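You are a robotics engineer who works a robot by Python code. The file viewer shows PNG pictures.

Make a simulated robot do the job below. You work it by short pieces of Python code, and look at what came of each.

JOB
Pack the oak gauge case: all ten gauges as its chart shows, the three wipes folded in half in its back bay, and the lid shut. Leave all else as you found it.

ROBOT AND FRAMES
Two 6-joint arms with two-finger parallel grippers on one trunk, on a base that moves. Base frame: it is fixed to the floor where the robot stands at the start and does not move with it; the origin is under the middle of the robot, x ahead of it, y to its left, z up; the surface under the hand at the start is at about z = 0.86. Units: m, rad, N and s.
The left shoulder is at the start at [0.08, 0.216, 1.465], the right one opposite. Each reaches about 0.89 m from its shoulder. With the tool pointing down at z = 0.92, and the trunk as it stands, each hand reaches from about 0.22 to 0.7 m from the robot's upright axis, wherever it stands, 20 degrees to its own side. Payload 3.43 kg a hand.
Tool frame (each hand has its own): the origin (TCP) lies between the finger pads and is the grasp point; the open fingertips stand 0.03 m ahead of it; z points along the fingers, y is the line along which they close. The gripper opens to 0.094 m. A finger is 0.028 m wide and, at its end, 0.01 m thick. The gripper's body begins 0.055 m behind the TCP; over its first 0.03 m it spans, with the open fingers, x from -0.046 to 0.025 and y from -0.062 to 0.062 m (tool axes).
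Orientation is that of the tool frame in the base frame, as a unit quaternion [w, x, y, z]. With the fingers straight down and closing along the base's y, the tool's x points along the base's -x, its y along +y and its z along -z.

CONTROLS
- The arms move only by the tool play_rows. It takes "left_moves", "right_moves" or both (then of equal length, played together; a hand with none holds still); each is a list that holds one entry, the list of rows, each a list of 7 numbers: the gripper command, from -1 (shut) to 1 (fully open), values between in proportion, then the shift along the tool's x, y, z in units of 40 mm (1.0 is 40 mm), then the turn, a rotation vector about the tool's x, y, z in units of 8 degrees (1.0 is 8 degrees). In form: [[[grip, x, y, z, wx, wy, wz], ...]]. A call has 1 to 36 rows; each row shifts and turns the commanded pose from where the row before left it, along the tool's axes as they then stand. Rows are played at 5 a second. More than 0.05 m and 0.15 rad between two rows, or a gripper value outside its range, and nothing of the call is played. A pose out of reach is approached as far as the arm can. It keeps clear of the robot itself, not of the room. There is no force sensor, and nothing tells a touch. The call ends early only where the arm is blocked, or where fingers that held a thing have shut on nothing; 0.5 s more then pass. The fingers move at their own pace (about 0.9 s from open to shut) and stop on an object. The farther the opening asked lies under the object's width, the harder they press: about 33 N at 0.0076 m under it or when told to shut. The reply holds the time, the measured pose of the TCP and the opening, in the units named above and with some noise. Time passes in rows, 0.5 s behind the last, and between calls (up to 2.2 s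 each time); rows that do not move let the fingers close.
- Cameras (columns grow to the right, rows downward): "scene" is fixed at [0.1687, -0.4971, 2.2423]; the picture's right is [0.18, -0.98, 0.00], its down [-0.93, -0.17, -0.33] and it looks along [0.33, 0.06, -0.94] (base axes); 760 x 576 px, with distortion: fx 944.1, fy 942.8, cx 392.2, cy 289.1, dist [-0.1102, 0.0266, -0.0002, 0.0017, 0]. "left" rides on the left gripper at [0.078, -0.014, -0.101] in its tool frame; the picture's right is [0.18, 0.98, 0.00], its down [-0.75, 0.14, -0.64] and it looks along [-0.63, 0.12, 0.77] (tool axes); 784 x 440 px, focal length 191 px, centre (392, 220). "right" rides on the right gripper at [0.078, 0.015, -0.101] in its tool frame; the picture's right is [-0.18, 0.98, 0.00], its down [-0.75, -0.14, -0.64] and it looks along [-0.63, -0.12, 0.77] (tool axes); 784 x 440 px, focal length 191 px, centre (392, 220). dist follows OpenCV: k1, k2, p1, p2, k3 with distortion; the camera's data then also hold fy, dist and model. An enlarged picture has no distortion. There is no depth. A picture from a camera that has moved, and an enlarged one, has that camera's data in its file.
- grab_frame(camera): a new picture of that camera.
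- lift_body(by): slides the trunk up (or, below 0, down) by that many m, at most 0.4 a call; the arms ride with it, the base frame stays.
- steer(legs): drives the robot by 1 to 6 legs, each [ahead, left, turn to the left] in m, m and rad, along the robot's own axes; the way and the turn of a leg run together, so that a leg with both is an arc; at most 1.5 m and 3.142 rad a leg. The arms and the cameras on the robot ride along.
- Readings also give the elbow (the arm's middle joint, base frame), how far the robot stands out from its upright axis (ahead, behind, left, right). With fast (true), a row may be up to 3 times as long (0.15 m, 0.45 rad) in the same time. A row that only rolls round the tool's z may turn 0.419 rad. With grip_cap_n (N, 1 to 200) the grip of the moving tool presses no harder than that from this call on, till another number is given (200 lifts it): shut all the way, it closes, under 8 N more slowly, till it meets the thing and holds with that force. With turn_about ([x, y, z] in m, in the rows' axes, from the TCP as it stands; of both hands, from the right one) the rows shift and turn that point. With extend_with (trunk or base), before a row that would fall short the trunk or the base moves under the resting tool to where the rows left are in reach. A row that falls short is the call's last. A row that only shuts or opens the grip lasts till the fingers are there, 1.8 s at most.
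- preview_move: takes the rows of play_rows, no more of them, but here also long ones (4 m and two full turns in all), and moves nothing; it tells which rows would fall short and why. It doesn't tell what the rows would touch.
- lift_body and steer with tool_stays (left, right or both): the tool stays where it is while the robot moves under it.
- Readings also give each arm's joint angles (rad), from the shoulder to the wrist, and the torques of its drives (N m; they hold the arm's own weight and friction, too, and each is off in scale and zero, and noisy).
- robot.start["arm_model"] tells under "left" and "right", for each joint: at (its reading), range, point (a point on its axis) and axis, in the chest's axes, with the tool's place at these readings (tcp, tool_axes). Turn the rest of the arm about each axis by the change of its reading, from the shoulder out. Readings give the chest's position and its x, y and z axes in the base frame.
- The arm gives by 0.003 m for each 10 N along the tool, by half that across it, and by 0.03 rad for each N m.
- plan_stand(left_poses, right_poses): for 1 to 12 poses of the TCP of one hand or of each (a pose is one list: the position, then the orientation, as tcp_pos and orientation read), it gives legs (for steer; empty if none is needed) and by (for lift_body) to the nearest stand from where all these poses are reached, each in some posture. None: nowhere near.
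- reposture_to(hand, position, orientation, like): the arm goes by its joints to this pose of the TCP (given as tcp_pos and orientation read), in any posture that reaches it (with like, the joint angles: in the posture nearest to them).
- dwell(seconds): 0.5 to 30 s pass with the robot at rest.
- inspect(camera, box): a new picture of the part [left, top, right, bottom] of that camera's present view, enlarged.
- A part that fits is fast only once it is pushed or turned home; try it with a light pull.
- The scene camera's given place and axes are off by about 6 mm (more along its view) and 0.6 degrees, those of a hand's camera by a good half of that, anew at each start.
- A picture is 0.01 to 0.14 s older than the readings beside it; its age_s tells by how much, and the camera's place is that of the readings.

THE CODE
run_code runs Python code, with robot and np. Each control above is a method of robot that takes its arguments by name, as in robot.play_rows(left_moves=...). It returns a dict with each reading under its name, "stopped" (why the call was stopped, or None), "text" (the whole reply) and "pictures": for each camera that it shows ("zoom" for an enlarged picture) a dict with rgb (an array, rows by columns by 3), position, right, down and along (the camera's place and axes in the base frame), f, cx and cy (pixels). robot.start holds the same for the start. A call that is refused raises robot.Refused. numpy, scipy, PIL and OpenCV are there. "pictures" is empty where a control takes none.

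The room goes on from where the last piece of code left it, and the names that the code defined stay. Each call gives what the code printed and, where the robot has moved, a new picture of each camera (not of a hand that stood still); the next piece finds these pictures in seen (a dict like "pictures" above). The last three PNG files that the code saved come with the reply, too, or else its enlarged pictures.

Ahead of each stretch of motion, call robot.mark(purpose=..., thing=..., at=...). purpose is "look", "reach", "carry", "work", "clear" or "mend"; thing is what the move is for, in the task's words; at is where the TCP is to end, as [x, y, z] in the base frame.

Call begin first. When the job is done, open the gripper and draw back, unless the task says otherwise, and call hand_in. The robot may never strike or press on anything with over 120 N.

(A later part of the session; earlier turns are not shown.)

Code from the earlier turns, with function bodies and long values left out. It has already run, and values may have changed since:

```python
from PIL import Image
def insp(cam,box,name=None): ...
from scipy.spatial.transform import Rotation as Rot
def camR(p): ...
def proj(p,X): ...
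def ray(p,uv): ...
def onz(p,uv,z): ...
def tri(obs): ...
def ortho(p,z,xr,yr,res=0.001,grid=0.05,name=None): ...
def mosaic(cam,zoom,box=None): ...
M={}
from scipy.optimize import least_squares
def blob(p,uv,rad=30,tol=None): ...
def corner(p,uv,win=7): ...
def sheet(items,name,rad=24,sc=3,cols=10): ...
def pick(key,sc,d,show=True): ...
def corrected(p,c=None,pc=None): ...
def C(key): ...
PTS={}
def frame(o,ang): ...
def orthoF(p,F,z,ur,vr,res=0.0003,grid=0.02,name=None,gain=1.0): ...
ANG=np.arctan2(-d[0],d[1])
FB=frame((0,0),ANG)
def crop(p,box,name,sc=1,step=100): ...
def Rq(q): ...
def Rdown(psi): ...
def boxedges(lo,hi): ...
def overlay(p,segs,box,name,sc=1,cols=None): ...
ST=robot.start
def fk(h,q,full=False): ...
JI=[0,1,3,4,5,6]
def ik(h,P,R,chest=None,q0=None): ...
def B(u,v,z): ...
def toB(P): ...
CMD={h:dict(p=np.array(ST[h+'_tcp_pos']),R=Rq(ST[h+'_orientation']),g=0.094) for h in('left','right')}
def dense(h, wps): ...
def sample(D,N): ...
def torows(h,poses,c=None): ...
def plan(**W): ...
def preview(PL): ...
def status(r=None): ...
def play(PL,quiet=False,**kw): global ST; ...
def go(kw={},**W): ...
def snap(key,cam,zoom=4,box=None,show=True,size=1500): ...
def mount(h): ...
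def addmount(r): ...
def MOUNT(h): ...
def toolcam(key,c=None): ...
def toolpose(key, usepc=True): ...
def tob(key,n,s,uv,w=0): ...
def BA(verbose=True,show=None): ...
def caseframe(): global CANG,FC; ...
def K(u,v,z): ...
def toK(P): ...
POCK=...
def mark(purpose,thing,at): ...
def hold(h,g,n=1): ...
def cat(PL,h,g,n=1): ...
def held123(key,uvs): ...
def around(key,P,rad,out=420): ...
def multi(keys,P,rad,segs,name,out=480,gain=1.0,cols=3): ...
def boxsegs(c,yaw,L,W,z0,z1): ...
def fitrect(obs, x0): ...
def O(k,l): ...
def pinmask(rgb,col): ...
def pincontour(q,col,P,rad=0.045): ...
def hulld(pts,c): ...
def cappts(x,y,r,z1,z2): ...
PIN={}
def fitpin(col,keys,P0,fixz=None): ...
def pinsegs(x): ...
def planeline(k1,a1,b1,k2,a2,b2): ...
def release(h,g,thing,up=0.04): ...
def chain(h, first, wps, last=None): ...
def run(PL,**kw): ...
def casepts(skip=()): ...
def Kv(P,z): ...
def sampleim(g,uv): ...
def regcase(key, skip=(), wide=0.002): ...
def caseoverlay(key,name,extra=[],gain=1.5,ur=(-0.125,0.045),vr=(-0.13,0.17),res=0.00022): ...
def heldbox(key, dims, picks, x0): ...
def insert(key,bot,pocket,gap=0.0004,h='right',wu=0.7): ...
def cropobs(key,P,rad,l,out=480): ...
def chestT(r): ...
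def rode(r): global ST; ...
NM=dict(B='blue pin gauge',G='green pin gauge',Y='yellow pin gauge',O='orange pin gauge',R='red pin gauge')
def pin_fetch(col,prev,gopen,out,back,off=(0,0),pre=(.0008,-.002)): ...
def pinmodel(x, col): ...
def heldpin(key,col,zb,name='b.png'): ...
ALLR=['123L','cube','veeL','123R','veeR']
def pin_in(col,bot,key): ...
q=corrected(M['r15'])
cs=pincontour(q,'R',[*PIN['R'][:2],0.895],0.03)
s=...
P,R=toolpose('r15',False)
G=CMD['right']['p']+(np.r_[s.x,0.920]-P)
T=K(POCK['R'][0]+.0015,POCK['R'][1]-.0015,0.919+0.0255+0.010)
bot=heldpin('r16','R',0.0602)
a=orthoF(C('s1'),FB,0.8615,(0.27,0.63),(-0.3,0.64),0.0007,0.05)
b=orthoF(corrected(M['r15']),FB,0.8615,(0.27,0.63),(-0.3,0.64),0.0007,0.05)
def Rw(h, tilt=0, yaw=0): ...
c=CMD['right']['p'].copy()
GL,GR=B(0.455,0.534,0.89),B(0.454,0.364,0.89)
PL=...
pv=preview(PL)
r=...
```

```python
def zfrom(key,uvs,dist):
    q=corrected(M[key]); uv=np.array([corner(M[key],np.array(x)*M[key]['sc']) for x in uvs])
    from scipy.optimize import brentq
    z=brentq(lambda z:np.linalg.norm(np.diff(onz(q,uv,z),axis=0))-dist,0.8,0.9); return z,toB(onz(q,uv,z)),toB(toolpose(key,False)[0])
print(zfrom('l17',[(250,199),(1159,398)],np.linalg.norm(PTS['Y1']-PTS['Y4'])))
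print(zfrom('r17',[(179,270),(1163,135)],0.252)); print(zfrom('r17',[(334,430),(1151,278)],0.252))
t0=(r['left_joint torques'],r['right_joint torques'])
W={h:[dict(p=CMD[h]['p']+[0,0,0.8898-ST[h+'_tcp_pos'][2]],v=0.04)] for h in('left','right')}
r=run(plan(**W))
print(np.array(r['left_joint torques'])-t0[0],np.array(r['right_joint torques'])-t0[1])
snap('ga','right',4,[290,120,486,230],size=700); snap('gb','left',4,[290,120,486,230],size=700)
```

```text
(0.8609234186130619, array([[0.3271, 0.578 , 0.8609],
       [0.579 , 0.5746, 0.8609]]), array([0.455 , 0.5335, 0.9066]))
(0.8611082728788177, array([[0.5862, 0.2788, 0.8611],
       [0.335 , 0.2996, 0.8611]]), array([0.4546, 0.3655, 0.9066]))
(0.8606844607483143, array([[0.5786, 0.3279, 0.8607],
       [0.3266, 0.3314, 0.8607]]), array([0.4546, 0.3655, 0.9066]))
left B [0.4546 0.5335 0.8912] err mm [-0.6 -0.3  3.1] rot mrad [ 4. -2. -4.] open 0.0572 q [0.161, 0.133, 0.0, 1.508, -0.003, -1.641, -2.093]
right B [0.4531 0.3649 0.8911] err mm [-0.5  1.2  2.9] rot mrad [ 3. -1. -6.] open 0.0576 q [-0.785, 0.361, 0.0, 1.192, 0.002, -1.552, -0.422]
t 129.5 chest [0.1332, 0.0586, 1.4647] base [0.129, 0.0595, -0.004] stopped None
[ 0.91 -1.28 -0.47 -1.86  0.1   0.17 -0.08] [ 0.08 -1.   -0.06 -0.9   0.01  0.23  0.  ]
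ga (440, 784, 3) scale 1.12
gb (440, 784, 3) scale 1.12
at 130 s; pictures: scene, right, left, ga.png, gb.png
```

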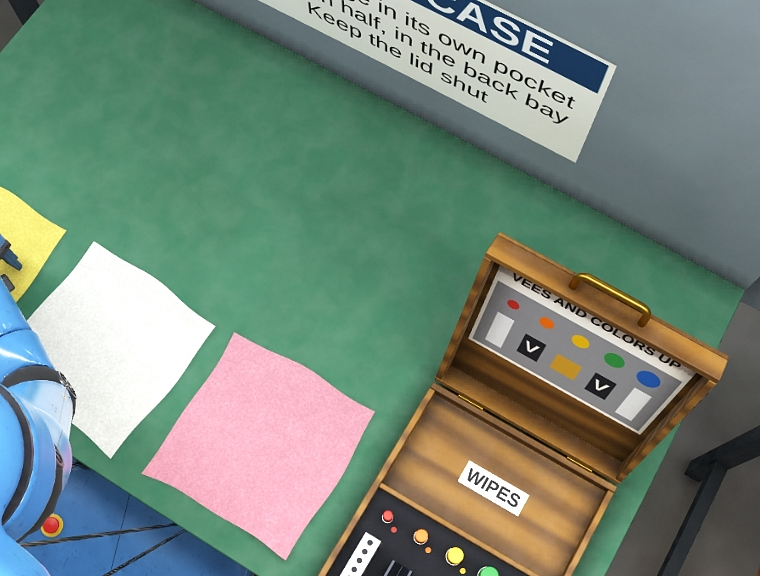

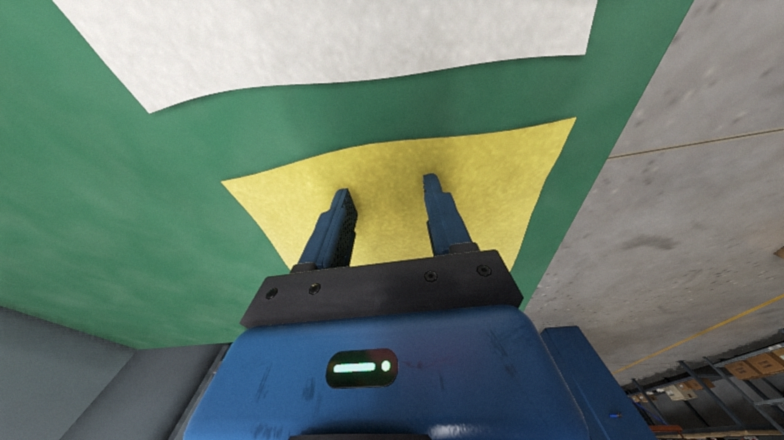

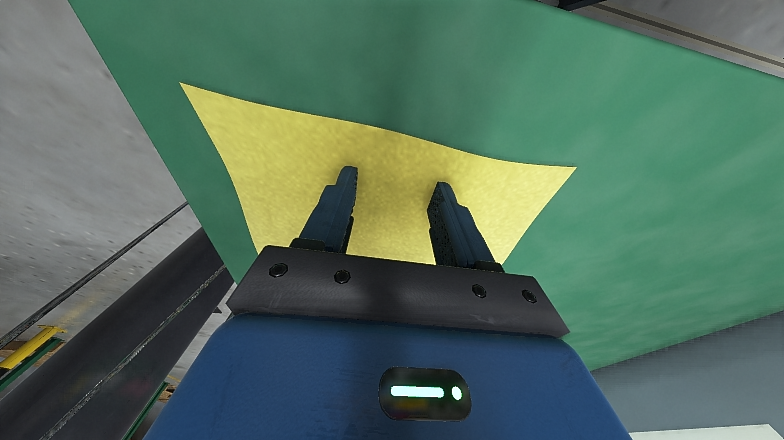

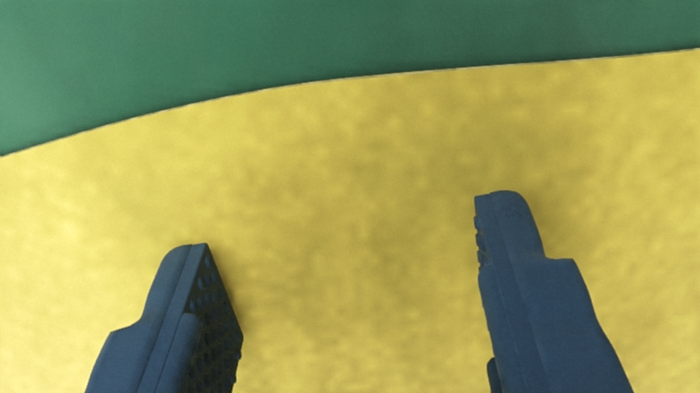

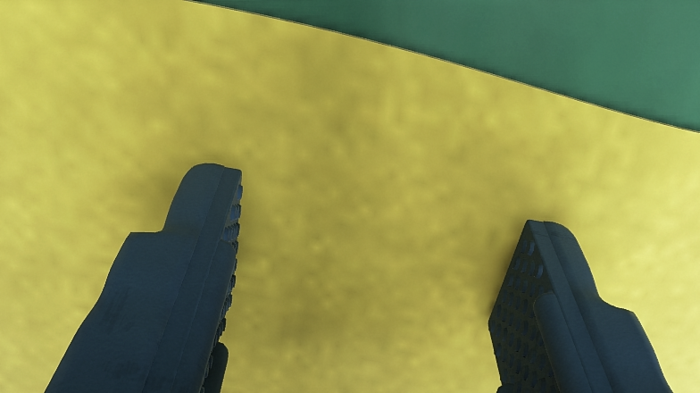

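```python
mark('work','yellow wipe',CMD['right']['p'])
r=run({h:hold(h,0.0) for h in('left','right')})
print(r['left_joint torques'],r['right_joint torques'])
snap('ga','right',3,[200,60,590,280],size=1100); snap('gb','left',3,[200,60,590,280],size=1100)
```

```text
left B [0.4541 0.533  0.8913] err mm [-1.2 -0.6  3.2] rot mrad [ 5. -4. -4.] open 0.0032 q [0.161, 0.131, 0.0, 1.513, -0.003, -1.639, -2.093]
right B [0.4529 0.3655 0.8913] err mm [-0.5  1.8  3.1] rot mrad [ 3. -1. -4.] open 0.0032 q [-0.787, 0.36, 0.0, 1.194, 0.002, -1.55, -0.422]
t 134.7 chest [0.1334, 0.0589, 1.4646] base [0.1291, 0.0595, -0.004] stopped None
[1.77, 12.07, 2.09, 3.13, -0.37, 0.76, 0.11] [-0.77, 13.69, 0.15, 6.75, -0.2, -0.23, 0.14]
ga (660, 1170, 3) scale 1.0636363636363637
gb (660, 1170, 3) scale 1.0636363636363637
at 135 s; pictures: scene, right, left, ga.png, gb.png
```

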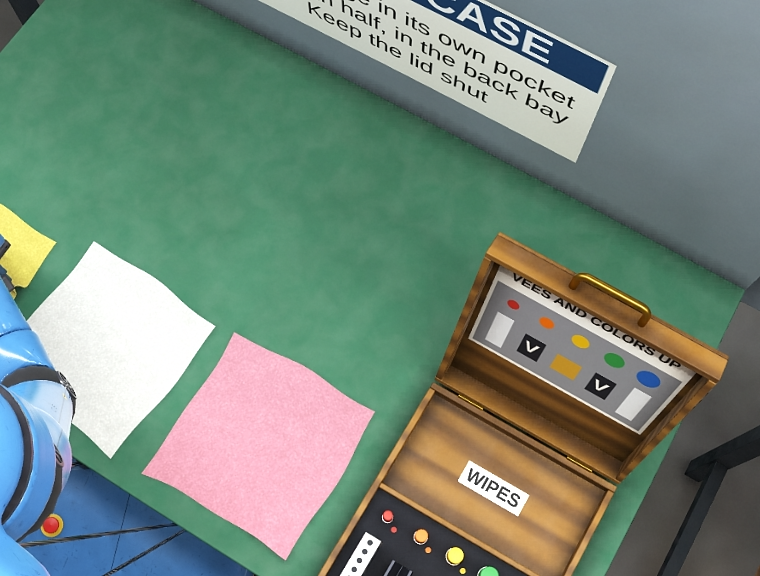

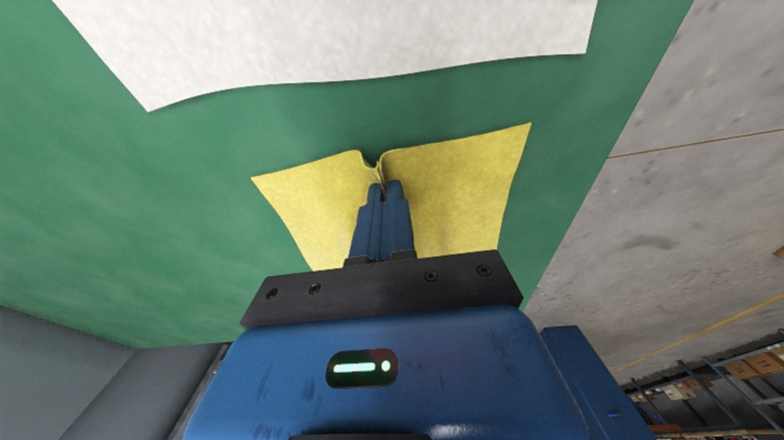

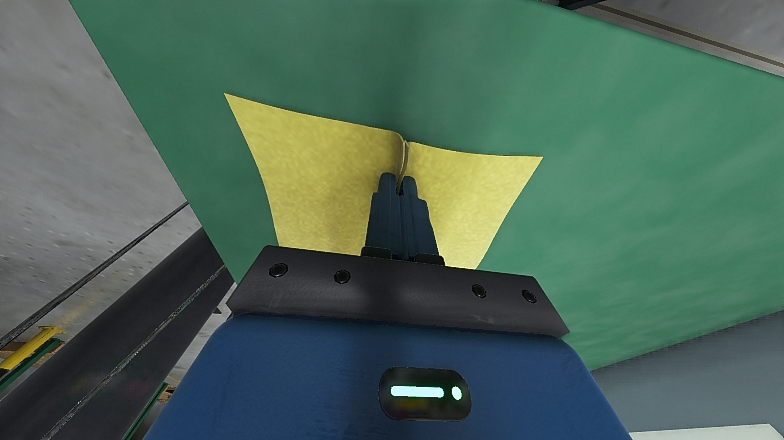

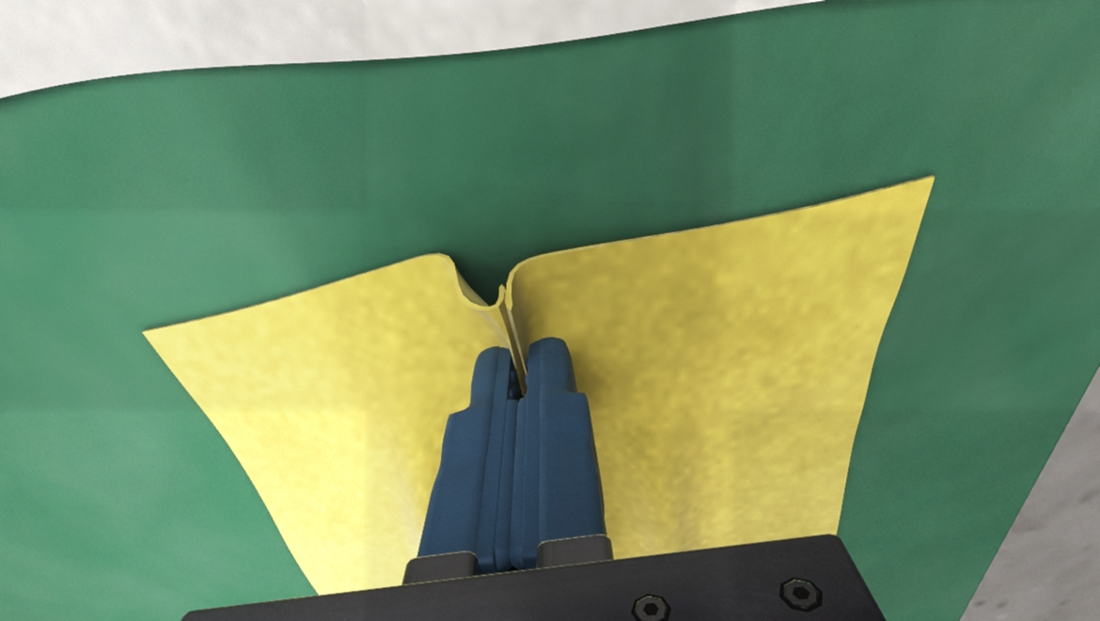

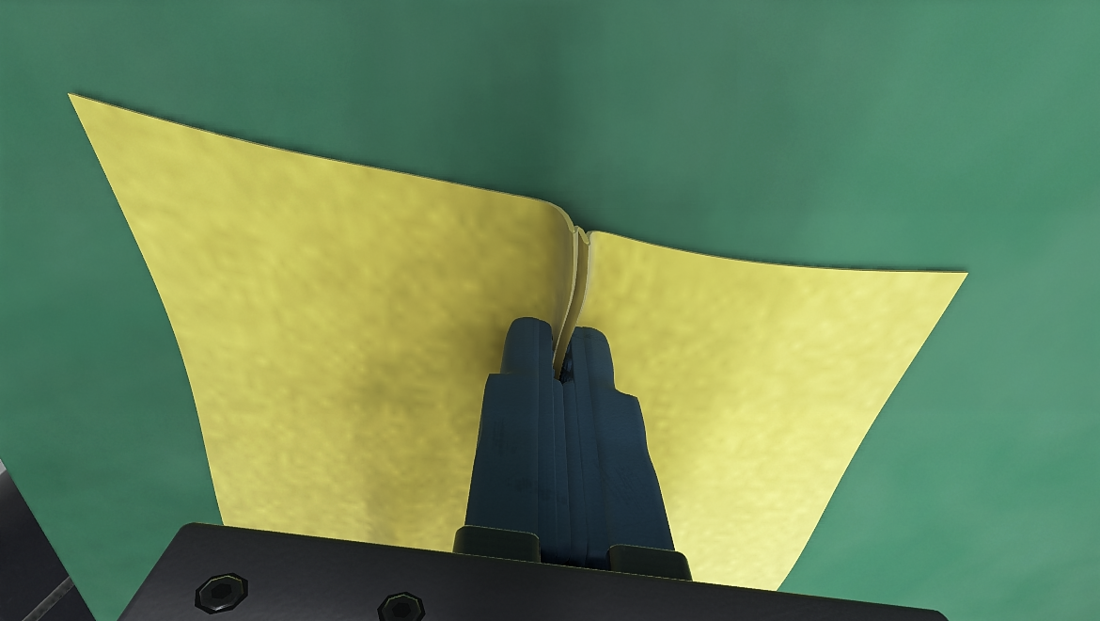

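```python
for k,h,uvs in(('ga','right',[(142,331),(935,177)]),('gb','left',[(968,273),(68,93)])):
    q=corrected(M[k]); P=toB(onz(q,np.array(uvs)*M[k]['sc'],0.861)); T=toB(toolpose(k,False)[0]); print(h,P,P[:,0]-T[0])
insp('right',[350,135,415,205]); insp('left',[370,120,435,200]);
```

```text
right [[0.5536 0.33   0.861 ]
 [0.3534 0.3299 0.861 ]] [ 0.0998 -0.1005]
left [[0.5488 0.5765 0.861 ]
 [0.3496 0.5768 0.861 ]] [ 0.0942 -0.105 ]
at 135 s; pictures: 586_zoom.png, 587_zoom.png
```

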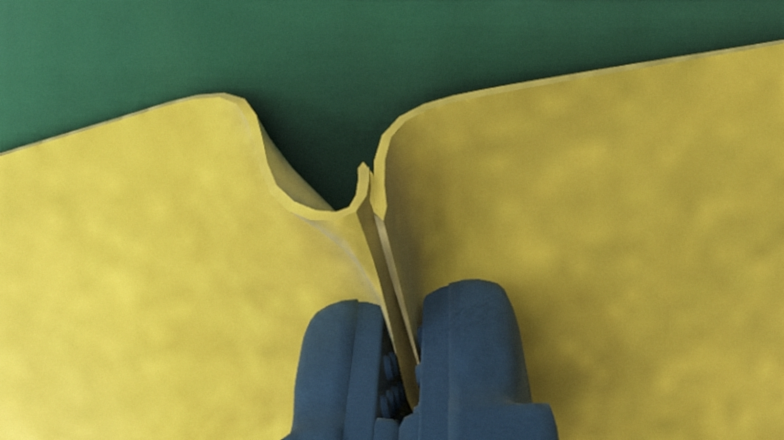

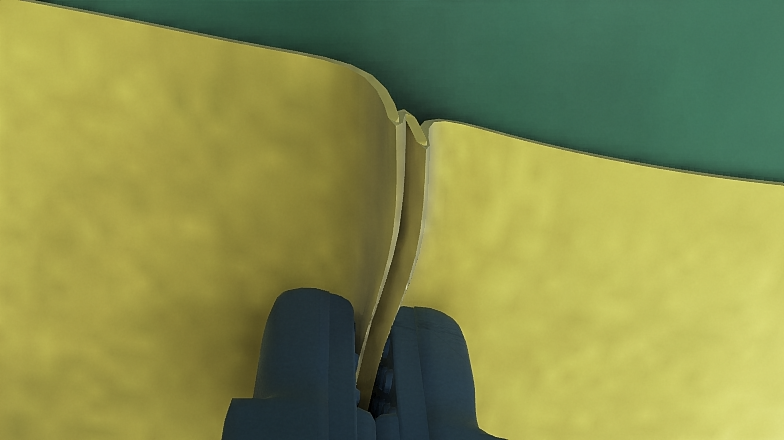

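```python
HH=('left','right')
def Rm(tilt=0,yaw=0): return Rot.from_euler('z',yaw).as_matrix()@Rot.from_rotvec(-FB[2]*tilt).as_matrix()
def setmid():
    tips={h:CMD[h]['p']+0.03*CMD[h]['R'][:,2] for h in HH}; p=(tips['left']+tips['right'])/2
    R=Rot.from_matrix([CMD[h]['R']@Rw(h).T for h in HH]).mean().as_matrix()
    CMD['mid']=dict(p=p,R=R,g=CMD['right']['g'])
    return {h:(R.T@(CMD[h]['p']-p),R.T@CMD[h]['R']) for h in HH}
def plan2(wps,adj=None):
    off=setmid()
    try: rows=plan(mid=wps)['mid']
    finally: CMD.pop('mid')
    return {h:[dict(p=w['p']+w['R']@off[h][0],R=w['R']@off[h][1],g=w['g']) for w in rows] for h in HH}
def stand(u,v,hd,z=1.4646): return (B(u,v,z),Rot.from_euler('z',ANG+np.radians(hd)).as_matrix())
def chk(ch,u,v,z,tilt,yaw=0,s=0.085,lab=''):
    out=[]
    for h,sg in(('left',1),('right',-1)):
        R=Rm(np.radians(tilt),np.radians(yaw)); P=B(u,v,z)+R@(FB[2]*s*sg+[0,0,0.03])
        q0=np.array([0,.4,0,1.2,0,-1.6,-1.0]); q,e=ik(h,P,R@Rw(h),ch,q0); out.append('%s %s e=%.4f'%(h[0],q[JI].round(2),e))
    print(lab,(u,v,z,tilt),*out)
now=(np.array(ST['chest position']),np.array(ST['chest axes']).T)
for a in[(0.455,0.449,0.9,0),(0.47,0.449,0.96,5),(0.52,0.43,1.005,15),(0.55,0.42,1.01,20)]: chk(now,*a,lab='now')
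S2=stand(0.09,-0.2,5)
for a in[(0.61,-0.02,1.01,20,-16),(0.60,-0.2,1.01,20),(0.59,-0.457,1.01,20),(0.64,-0.457,0.975,20),(0.58,-0.457,0.95,20),(0.52,-0.457,0.885,25),(0.454,-0.128,0.861,0),(0.47,-0.128,0.96,10),(0.55,-0.15,1.01,20),(0.453,0.163,0.861,0,-4.5),(0.5,0.15,1.0,15)]: chk(S2,*a,lab='S2')
```

```text
now (0.455, 0.449, 0.9, 0) l [ 0.16  0.14  1.62 -0.   -1.76 -2.09] e=0.0000 r [-0.78  0.35  1.33  0.   -1.68 -0.43] e=0.0000
now (0.47, 0.449, 0.96, 5) l [ 0.17  0.15  1.79  0.05 -1.87 -2.08] e=0.0000 r [-0.79  0.36  1.5  -0.08 -1.82 -0.44] e=0.0000
now (0.52, 0.43, 1.005, 15) l [ 0.12  0.18  1.88  0.12 -1.82 -2.  ] e=0.0000 r [-0.76  0.35  1.64 -0.24 -1.86 -0.54] e=0.0000
now (0.55, 0.42, 1.01, 20) l [ 0.08  0.19  1.86  0.15 -1.73 -1.96] e=0.0000 r [-0.73  0.34  1.65 -0.32 -1.81 -0.59] e=0.0000
S2 (0.61, -0.02, 1.01, 20) l [ 0.06  0.21  1.84  0.15 -1.73 -1.96] e=0.0000 r [-0.71  0.34  1.66 -0.31 -1.81 -0.6 ] e=0.0000
S2 (0.6, -0.2, 1.01, 20) l [-0.44  0.17  1.9  -0.12 -1.73 -1.26] e=0.0000 r [-0.27  0.06  2.03 -0.12 -1.76 -1.26] e=0.0000
S2 (0.59, -0.457, 1.01, 20) l [-0.92  0.54  1.33 -0.26 -1.63 -0.78] e=0.0000 r [ 0.48  0.05  2.04  0.13 -1.77 -1.92] e=0.0000
S2 (0.64, -0.457, 0.975, 20) l [-0.85  0.65  1.03 -0.24 -1.43 -0.8 ] e=0.0000 r [ 0.43  0.14  1.82  0.12 -1.63 -1.89] e=0.0000
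S2 (0.58, -0.457, 0.95, 20) l [-0.93  0.5   1.2  -0.26 -1.47 -0.73] e=0.0000 r [ 0.49 -0.03  1.93  0.14 -1.58 -1.95] e=0.0000
S2 (0.52, -0.457, 0.885, 25) l [-1.06  0.35  1.21 -0.37 -1.32 -0.55] e=0.0000 r [ 0.61 -0.24  1.91  0.22 -1.29 -2.12] e=0.0000
S2 (0.454, -0.128, 0.861, 0) l [-0.3  -0.13  1.8  -0.   -1.67 -1.36] e=0.0000 r [-0.54 -0.07  1.75  0.   -1.67 -0.94] e=0.0000
S2 (0.47, -0.128, 0.96, 10) l [-0.32 -0.16  2.13 -0.04 -1.8  -1.35] e=0.0000 r [-0.59 -0.09  2.07 -0.11 -1.84 -0.93] e=0.0000
S2 (0.55, -0.15, 1.01, 20) l [-0.35  0.    2.1  -0.09 -1.76 -1.34] e=0.0000 r [-0.46  0.    2.1  -0.18 -1.8  -1.09] e=0.0000
S2 (0.453, 0.163, 0.861, 0) l [ 0.54  0.07  1.58 -0.   -1.66 -2.28] e=0.0000 r [-1.    0.64  0.72  0.   -1.37 -0.41] e=0.0000
S2 (0.5, 0.15, 1.0, 15) l [ 0.55  0.07  2.    0.16 -1.86 -2.14] e=0.0000 r [-1.    0.55  1.31 -0.23 -1.72 -0.54] e=0.0000
at 135 s; pictures: none, as the robot has not moved
```

```python
off=setmid(); m=CMD.pop('mid'); mB=toB(m['p']); print(mB)
PL=plan2([dict(p=B(mB[0],mB[1],0.93),v=0.10,b=0.03),dict(p=B(0.48,mB[1]-0.005,0.98),R=Rm(np.radians(10)),v=0.12,b=0.03),dict(p=B(0.53,0.43,1.01),R=Rm(np.radians(18)),v=0.12)])
mark('work','yellow wipe',PL['right'][-1]['p']); r=run(PL)
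snap('ga','right',3,[130,0,650,290],size=1100); snap('gb','left',3,[130,0,650,290],size=1100)
```

```text
[0.4545 0.449  0.8582]
left B [0.5209 0.5144 1.0397] err mm [-0.5 -0.4  1.1] rot mrad [ 0.  3. -0.] open 0.0032 q [0.117, 0.18, 0.0, 1.892, 0.145, -1.791, -1.995]
right B [0.5191 0.3464 1.0394] err mm [-0.6  1.7  1. ] rot mrad [ 1.  5. -2.] open 0.0032 q [-0.763, 0.351, 0.0, 1.648, -0.29, -1.848, -0.548]
t 137.9 chest [0.1344, 0.0592, 1.4646] base [0.1291, 0.0595, -0.004] stopped None
ga (870, 1560, 3) scale 1.4181818181818182
gb (870, 1560, 3) scale 1.4181818181818182
at 138 s; pictures: scene, right, left, ga.png, gb.png
```

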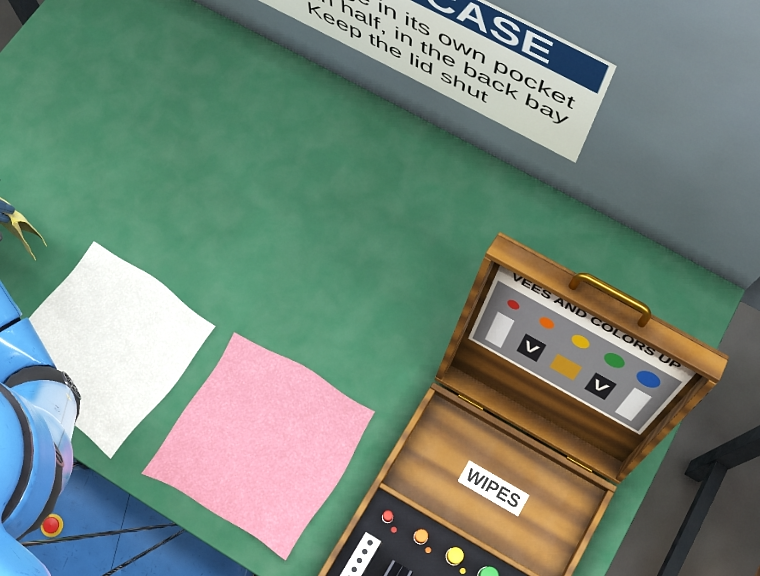

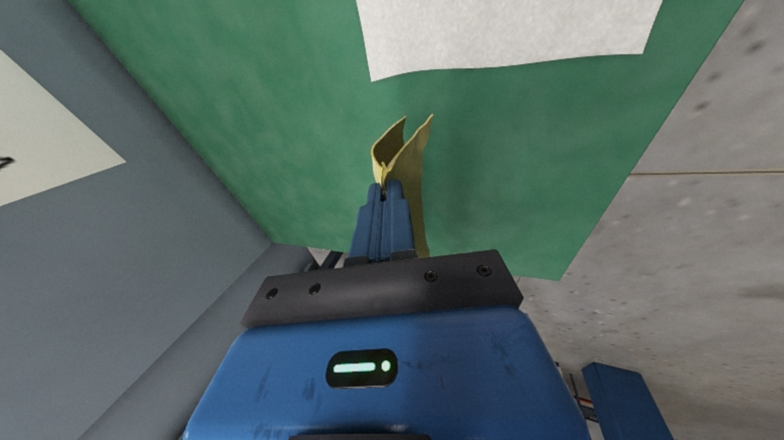

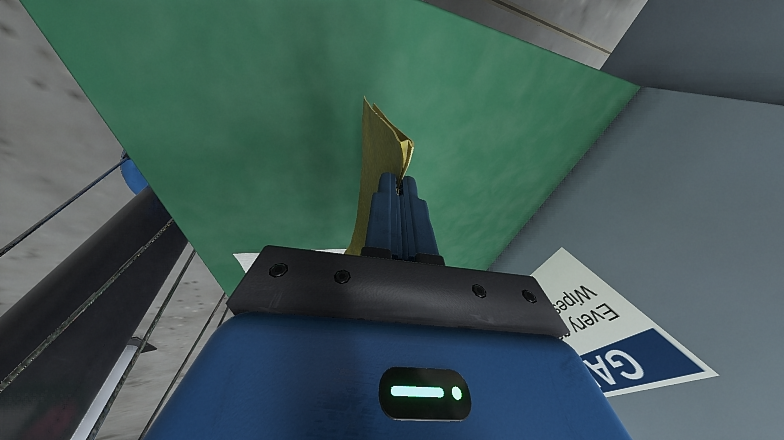

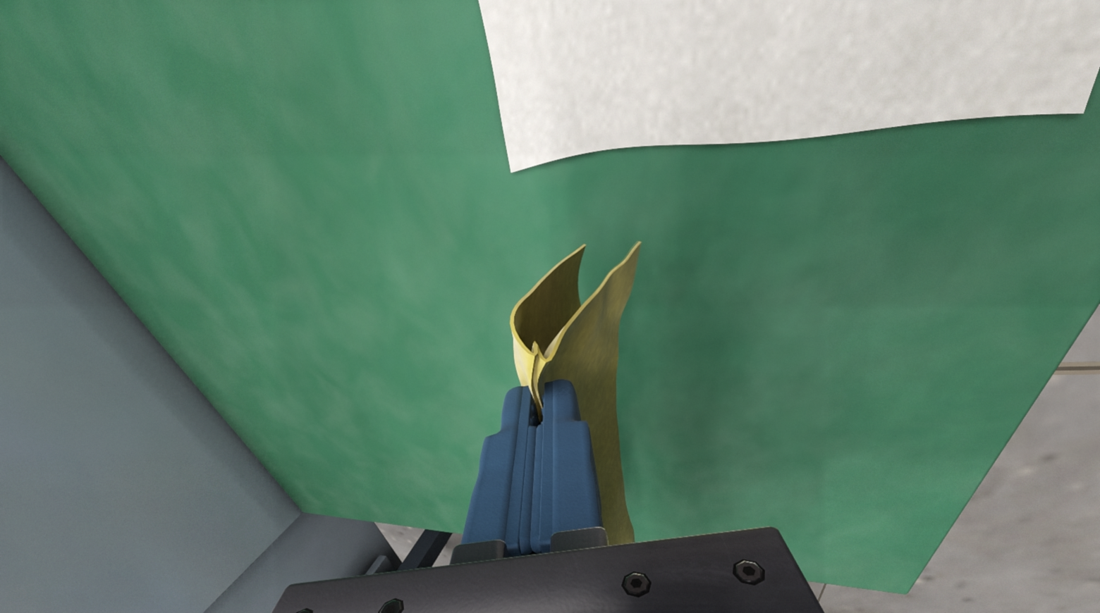

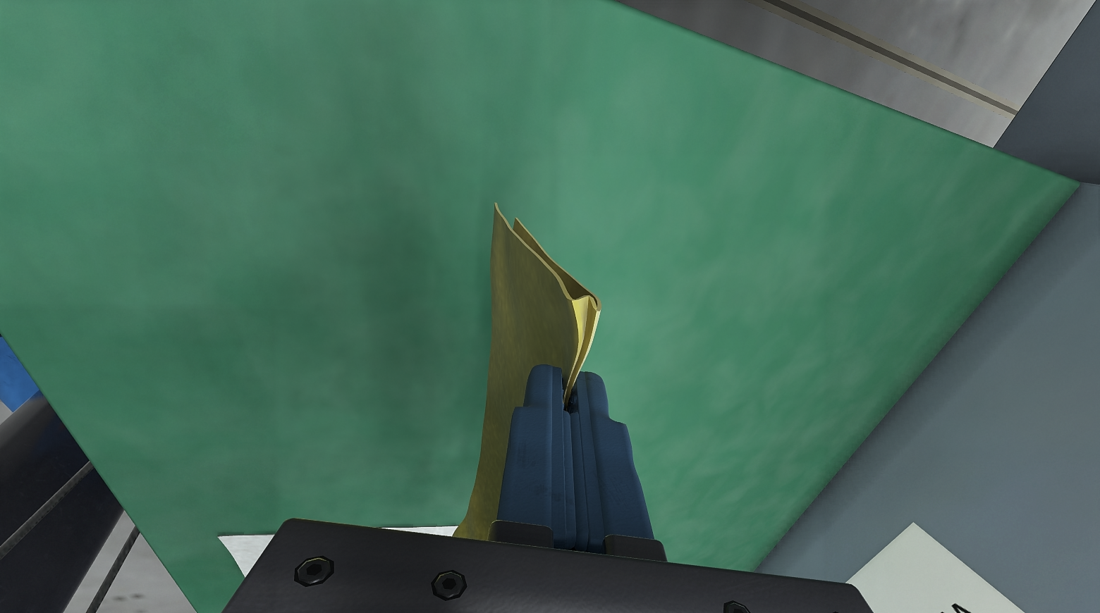

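```python
def leg_to(u,v,hd):
    p,a=chestT(ST); th=ANG+np.radians(hd)-a; d=Rot.from_euler('z',-a).apply(B(u,v,p[2])-p)[:2]
    V=np.eye(2) if abs(th)<1e-4 else np.array([[np.sin(th),-(1-np.cos(th))],[1-np.cos(th),np.sin(th)]])/th
    return [float(x) for x in np.linalg.solve(V,d)]+[float(th)]
lg=leg_to(0.09,-0.2,5); print(lg)
mark('carry','yellow wipe',K(0.08,0.018-0.085,0.91))
r=robot.steer(legs=[lg]); rode(r); print(toB(np.array(r['chest position'])),np.degrees(chestT(r)[1]-ANG),r['chest axes'])
```

```text
[-0.08156266214385856, -0.29300115081952205, -0.270595685107256]
left B [0.5985 0.091  1.0389] err mm [-1.9 -1.   0.3] rot mrad [-0.  2. -1.] open 0.0032 q [0.117, 0.178, 0.0, 1.895, 0.145, -1.791, -1.993]
right B [ 0.5533 -0.0706  1.0385] err mm [-0.9  1.   0.1] rot mrad [-1. -0. -0.] open 0.0032 q [-0.766, 0.347, 0.0, 1.649, -0.297, -1.845, -0.548]
t 141.0 chest [0.0151, -0.2153, 1.4646] base [0.0147, -0.2152, -0.266] stopped None
[ 0.0902 -0.1961  1.4646] 5.313919169013741 [[0.9642, -0.265, -0.0011], [0.265, 0.9642, -0.0024], [0.0017, 0.002, 1.0]]
at 141 s; pictures: scene, right, left
```

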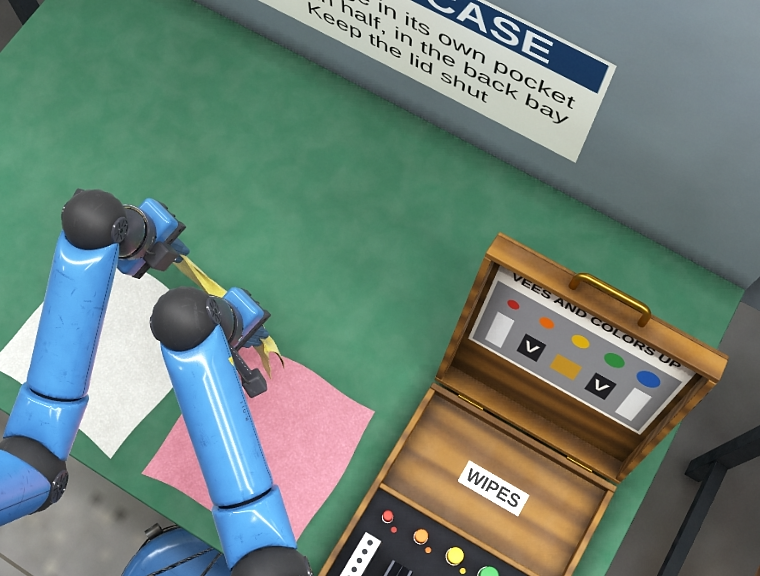

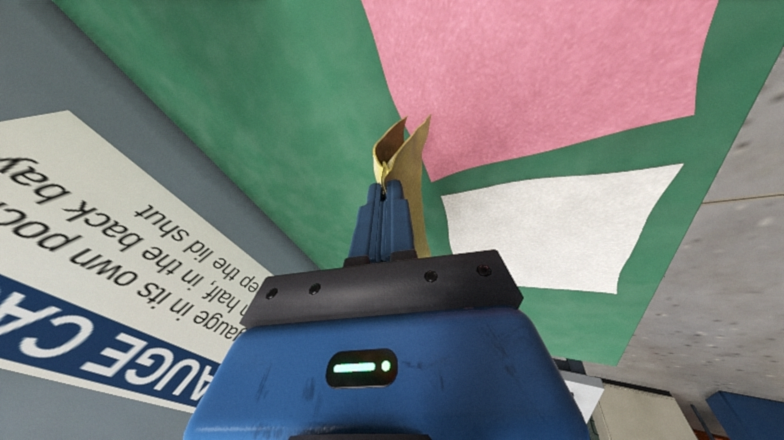

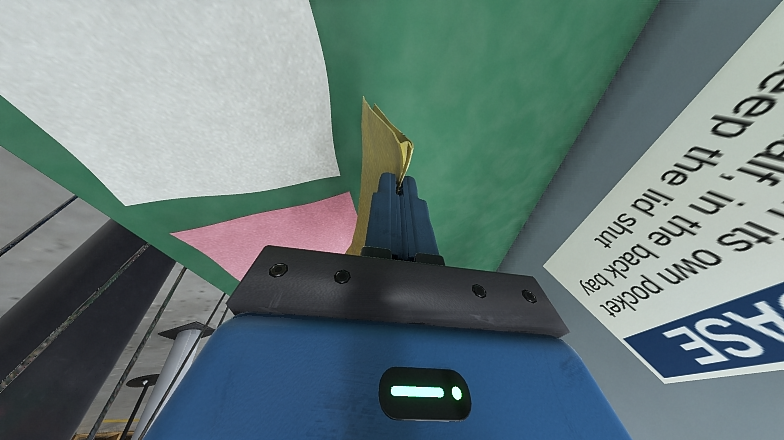

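```python
YC=CANG-ANG; T18=np.radians(18)
PL=plan2([dict(p=B(0.59,-0.22,1.02),R=Rm(T18,YC),v=0.2,b=0.1),dict(p=K(0.155,0.04,1.018),v=0.2,b=0.02),dict(p=K(0.18,0.015,1.0),v=0.1)])
r=run(PL)
print(toK(np.array(r['left_tcp_pos'])),toK(np.array(r['right_tcp_pos'])),r['chest axes'])
snap('ga','right',3,[130,0,650,290],size=1100); snap('gb','left',3,[130,0,650,290],size=1100)
```

```text
left B [ 0.6109 -0.3799  1.0293] err mm [-2.4 -3.1  0.7] rot mrad [ 4. -3. -2.] open 0.0032 q [-0.885, 0.648, 0.0, 1.124, -0.225, -1.548, -0.805]
right B [ 0.6079 -0.5486  1.0288] err mm [-3.2 -1.3  0.4] rot mrad [-0. -0.  2.] open 0.0032 q [0.471, 0.131, 0.0, 1.92, 0.115, -1.756, -1.908]
t 146.0 chest [0.013, -0.2186, 1.4646] base [0.0148, -0.2152, -0.266] stopped None
[0.1701 0.0962 1.0293] [ 0.1678 -0.0724  1.0288] [[0.9642, -0.265, -0.0003], [0.265, 0.9642, 0.0004], [0.0002, -0.0004, 1.0]]
ga (870, 1560, 3) scale 1.4181818181818182
gb (870, 1560, 3) scale 1.4181818181818182
at 146 s; pictures: scene, right, left, ga.png, gb.png
```

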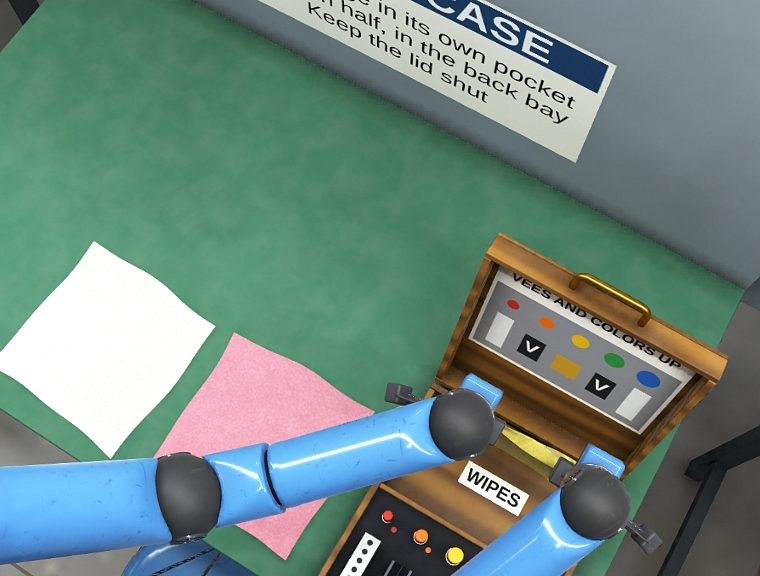

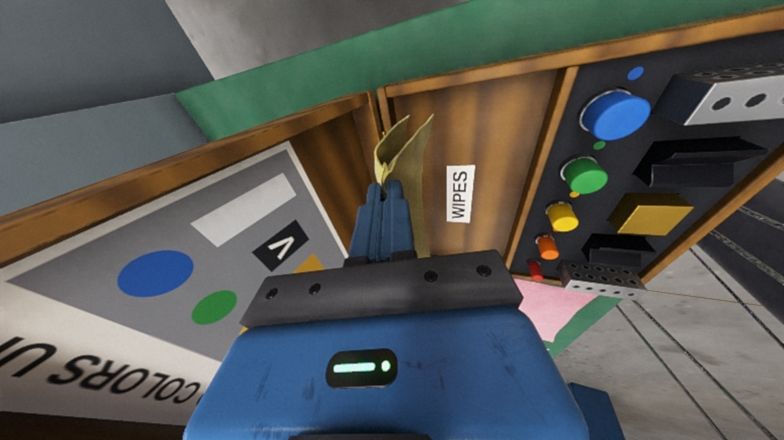

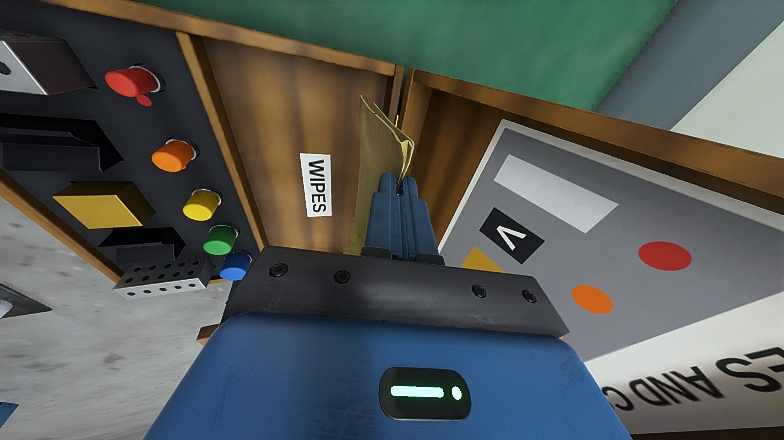

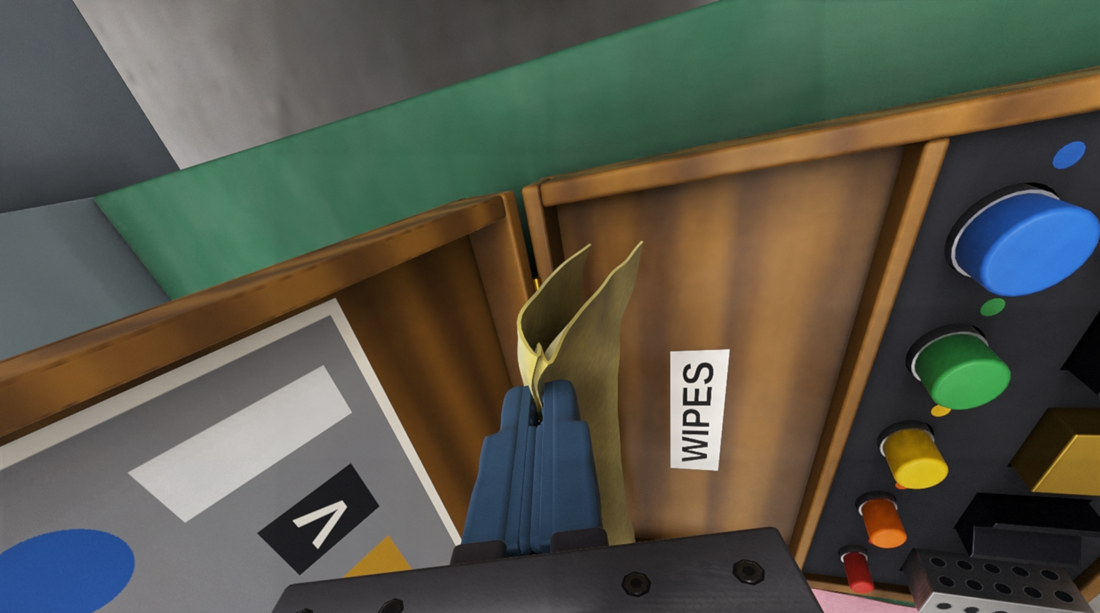

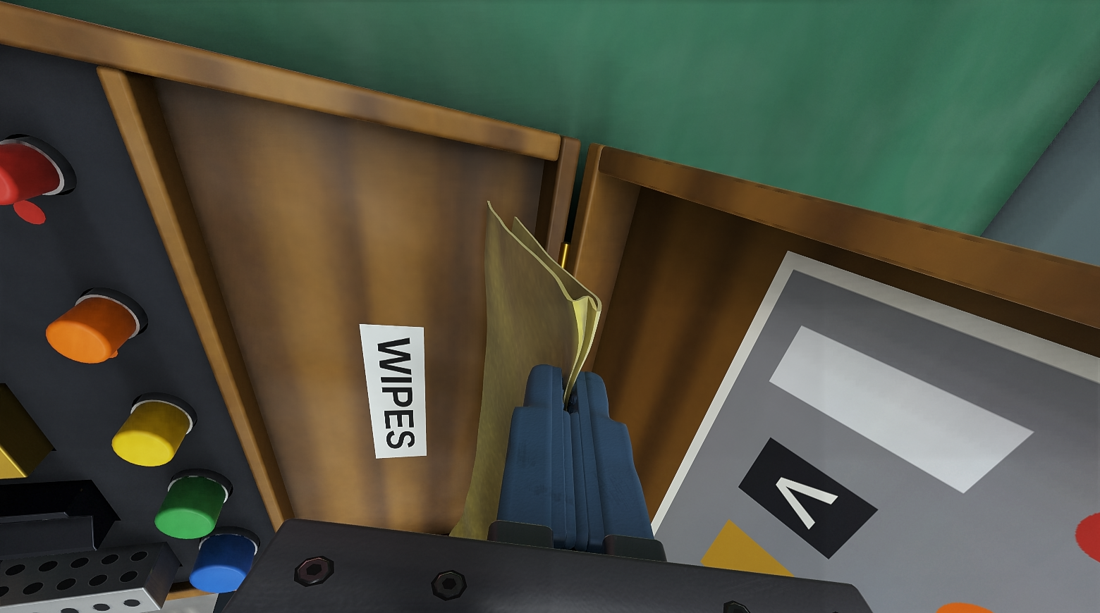

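```python
def resync():
    # shift both commanded poses by the common offset of the told poses
    for h in HH:
        e=np.array(ST[h+'_tcp_pos'])-CMD[h]['p']-[0,0,0.0005]; CMD[h]['p']=CMD[h]['p']+e
for k,uvs in(('ga',[(590,244),(641,242)]),('gb',[(516,217),(489,201)])): print(k,toK(onz(corrected(M[k]),np.array(uvs)*M[k]['sc'],0.90)))
resync(); T25=np.radians(24)
PL=plan2([dict(p=K(0.190,0.015,0.982),v=0.06,b=0.006),dict(p=K(0.195,0.015,0.972),v=0.05,b=0.003),dict(p=K(0.163,0.015,0.957),v=0.06,b=0.015),dict(p=K(0.118,0.015,0.918),R=Rm(np.radians(22),YC),v=0.07,b=0.02),dict(p=K(0.079,0.015,0.884),R=Rm(T25,YC),v=0.06)])
mark('work','yellow wipe',PL['right'][-1]['p']); r=run(PL)
print(r['left_joint torques'],r['right_joint torques'])
snap('ga','right',3,[60,20,580,290],size=1100); snap('gb','left',3,[200,20,720,290],size=1100); insp('scene',[370,370,640,575]);
```

```text
ga [[ 0.181  -0.1072  0.9   ]
 [ 0.1555 -0.1051  0.9   ]]
gb [[0.1835 0.1359 0.9   ]
 [0.1702 0.1405 0.9   ]]
("left hand would fall short: row 12, 13, 14, 15 (row 12: the arm would meet the robot's body; short by 0.009 m and 0.0 rad; no clear posture reaches the last pose from here; it does with the base -0.071 m ahead and -0.071 to the left; it does with the tool turned by [0.087, 0.244, 0.0] rad about the base axes; with extend_with the robot looks for a place from which the rows are in reach)", 15)
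Traceback (most recent call last):
  File "code67", line 9, in <module>
    mark('work','yellow wipe',PL['right'][-1]['p']); r=run(PL)
                                                       ~~~^^^^
  File "code27", line 15, in run
    if not pv[0].startswith('every'): print(pv); raise RuntimeError('reach')
                                                 ^^^^^^^^^^^^^^^^^^^^^^^^^^^
RuntimeError: reach
at 146 s; pictures: scene
```

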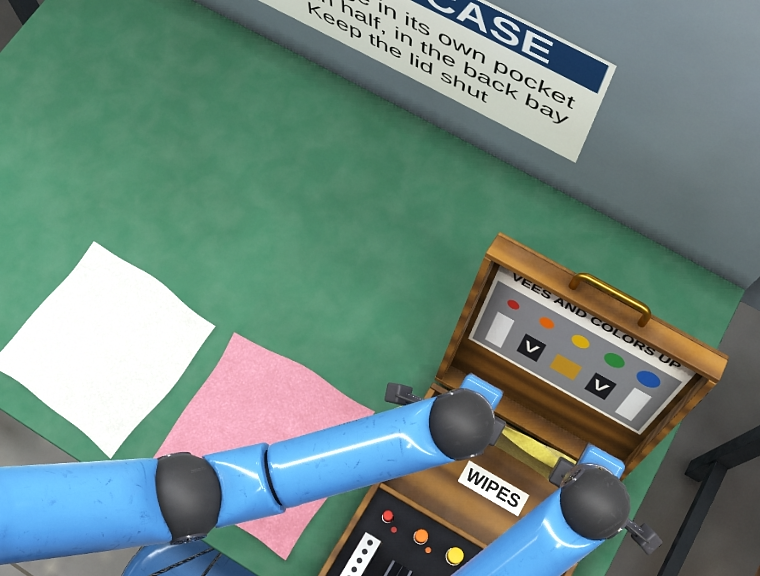

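```python
def laypath(tend,uend=0.079,zend=0.884,v=0.015,dz=0,u0=0.195):
    t=np.radians(tend); t0=T18
    return [dict(p=K(u0-0.005,v,0.982+dz),v=0.06,b=0.006),dict(p=K(u0,v,0.972+dz),v=0.05,b=0.003),dict(p=K(u0-0.032,v,0.957+dz),v=0.06,b=0.015),dict(p=K(uend+0.039,v,0.918+dz),R=Rm((t0+t)/2,YC),v=0.07,b=0.02),dict(p=K(uend,v,zend+dz),R=Rm(t,YC),v=0.06)]
for te in(20,15,10,5,0):
    PL=plan2(laypath(te)); w=PL['left'][-1]; q,e=ik('left',w['p'],w['R'],(np.array(ST['chest position']),np.array(ST['chest axes']).T),ST['left_joint angles'])
    print(te,q.round(2),preview(PL)[0][:130])
```

```text
20 [-1.03  0.41  0.    1.15 -0.29 -1.35 -0.6 ] left hand would fall short: row 13, 14, 15 (row 13: the arm would meet the robot's body; short by 0.006 m and 0.0 rad; no clear po
15 [-1.    0.44  0.    1.11 -0.21 -1.39 -0.65] left hand would fall short: row 15 (row 15: the arm would meet the robot's body; short by 0.005 m and 0.0 rad; no clear posture re
10 [-0.97  0.49  0.    1.06 -0.13 -1.43 -0.69] every row is in reach
5 [-0.94  0.54  0.    0.98 -0.07 -1.46 -0.72] every row is in reach
0 [-0.91  0.59  0.    0.89  0.   -1.48 -0.75] every row is in reach
at 146 s; pictures: scene
```

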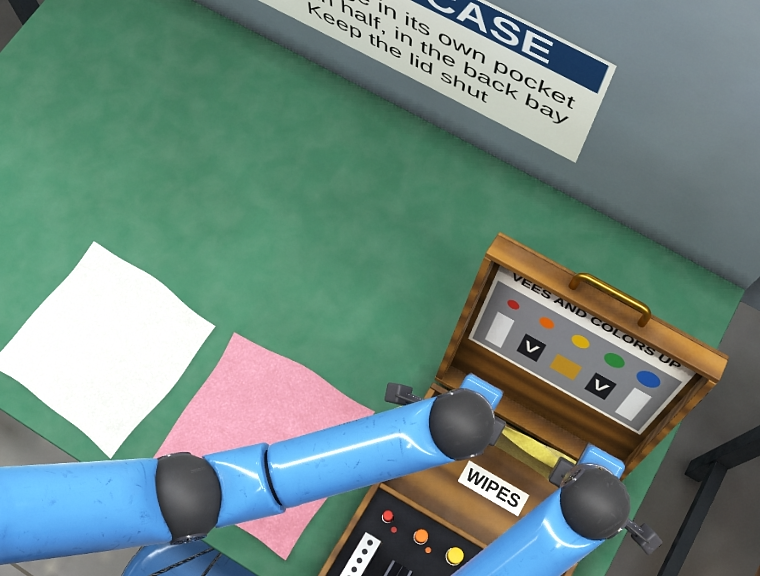

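```python
S3=stand(0.005,-0.27,0)
for a in[(0.59,-0.457,1.018,18),(0.62,-0.46,1.0,18),(0.636,-0.46,0.972,18),(0.52,-0.46,0.884,25),(0.454,-0.128,0.861,0),(0.47,-0.128,0.96,10),(0.55,-0.15,1.015,18)]: chk(S3,*a,lab='S3')
lg=leg_to(0.005,-0.27,0); print(lg)
mark('carry','yellow wipe',K(0.068,0.015-0.085,0.911))
r=robot.steer(legs=[lg],tool_stays='both'); print(r['text']); ST=r; status()
print(toB(np.array(r['chest position'])),np.degrees(chestT(r)[1]-ANG))
```

```text
S3 (0.59, -0.457, 1.018, 18) l [-0.63  0.56  1.33 -0.18 -1.63 -0.97] e=0.0000 r [ 0.13  0.29  1.77  0.04 -1.74 -1.69] e=0.0000
S3 (0.62, -0.46, 1.0, 18) l [-0.61  0.63  1.14 -0.18 -1.52 -0.98] e=0.0000 r [ 0.13  0.35  1.61  0.04 -1.65 -1.69] e=0.0000
S3 (0.636, -0.46, 0.972, 18) l [-0.59  0.68  0.97 -0.18 -1.39 -0.97] e=0.0000 r [ 0.12  0.38  1.48  0.04 -1.55 -1.69] e=0.0000
S3 (0.52, -0.46, 0.884, 25) l [-0.76  0.31  1.27 -0.31 -1.27 -0.76] e=0.0000 r [ 0.18 -0.04  1.72  0.08 -1.24 -1.76] e=0.0000
S3 (0.454, -0.128, 0.861, 0) l [ 0.03  0.04  1.63 -0.   -1.66 -1.6 ] e=0.0000 r [-0.64  0.3   1.29  0.   -1.58 -0.94] e=0.0000
S3 (0.47, -0.128, 0.96, 10) l [ 0.03  0.    1.97  0.01 -1.79 -1.6 ] e=0.0000 r [-0.67  0.25  1.65 -0.11 -1.76 -0.93] e=0.0000
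S3 (0.55, -0.15, 1.015, 18) l [-0.03  0.17  1.91 -0.01 -1.77 -1.55] e=0.0000 r [-0.57  0.36  1.65 -0.17 -1.73 -1.05] e=0.0000
[-0.08755544099287774, -0.06611588153810428, -0.09274538568413082]
t: 149.5
left_tcp_pos: [0.4358, -0.5696, 1.0284]
left_orientation: [0.128, 0.815, 0.558, 0.087]
left_opening: 0.0032
left_joint angles: [-0.611, 0.646, 0.0, 1.126, -0.175, -1.511, -0.977]
left_joint torques: [1.83, 22.21, 1.96, 5.24, -0.8, 0.66, 0.19]
left_elbow: [0.197, -0.283, 1.197]
right_tcp_pos: [0.3733, -0.7261, 1.0292]
right_orientation: [0.089, -0.558, 0.815, -0.131]
right_opening: 0.0032
right_joint angles: [0.134, 0.342, 0.0, 1.627, 0.04, -1.653, -1.689]
right_joint torques: [-0.03, 15.11, 0.32, 8.47, -0.27, 0.44, 0.06]
right_elbow: [0.043, -0.556, 1.136]
trunk travel left (down, up): [-0.796, 0.044]
robot x, y, heading: [-0.0918, -0.2501, -0.363]
stands out: [0.64, 0.35, 0.36, 0.38]
chest position: [-0.0918, -0.2516, 1.4646]
chest axes: [[0.9349, -0.3549, -0.0007], [0.3549, 0.9349, -0.0002], [0.0008, -0.0001, 1.0]]
left B [ 0.6089 -0.379   1.0284] err mm [-1.5  1.6 -0.4] rot mrad [ 0.  3. -6.] open 0.0032 q [-0.611, 0.646, 0.0, 1.126, -0.175, -1.511, -0.977]
right B [ 0.6057 -0.5475  1.0292] err mm [-1.7  1.8  0.9] rot mrad [-2. -3. -6.] open 0.0032 q [0.134, 0.342, 0.0, 1.627, 0.04, -1.653, -1.689]
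t 149.5 chest [-0.0918, -0.2516, 1.4646] base [-0.0918, -0.2501, -0.363] stopped None
[ 0.003  -0.2678  1.4646] -0.10579546263537125
at 150 s; pictures: scene
```

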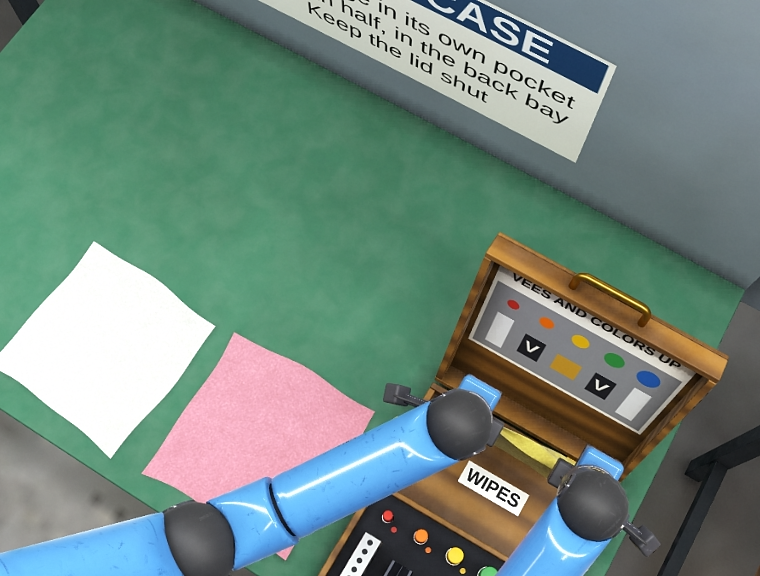

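```python
resync()
for h in HH: CMD[h]['R']=Rot.from_euler('z',-0.004).as_matrix()@CMD[h]['R']
PL=plan2(laypath(24,u0=0.197))
mark('work','yellow wipe',PL['right'][-1]['p']); r=run(PL)
print(r['left_joint torques'],r['right_joint torques'])
snap('ga','right',3,[60,20,580,290],size=1100); snap('gb','left',3,[200,20,720,290],size=1100); snap('gs','scene',3,[370,370,640,575],size=900)
```

```text
left B [ 0.5073 -0.3767  0.9126] err mm [-1.2  0.3  1.5] rot mrad [ 1.  3. -0.] open 0.0032 q [-0.756, 0.332, 0.0, 1.248, -0.291, -1.281, -0.775]
right B [ 0.5067 -0.5442  0.912 ] err mm [0.9 0.5 0.3] rot mrad [-3. -1. -4.] open 0.0032 q [0.171, -0.028, 0.0, 1.709, 0.07, -1.265, -1.742]
t 153.7 chest [-0.0929, -0.2515, 1.4646] base [-0.0919, -0.2501, -0.363] stopped None
[2.36, 17.99, 2.2, 4.48, -0.76, 0.76, 0.07] [-1.21, 9.57, 0.32, 8.48, -0.19, 0.52, 0.15]
ga (810, 1560, 3) scale 1.4181818181818182
gb (810, 1560, 3) scale 1.4181818181818182
gs (631, 833, 3) scale 1.0
at 154 s; pictures: scene, right, left, ga.png, gb.png, gs.png
```

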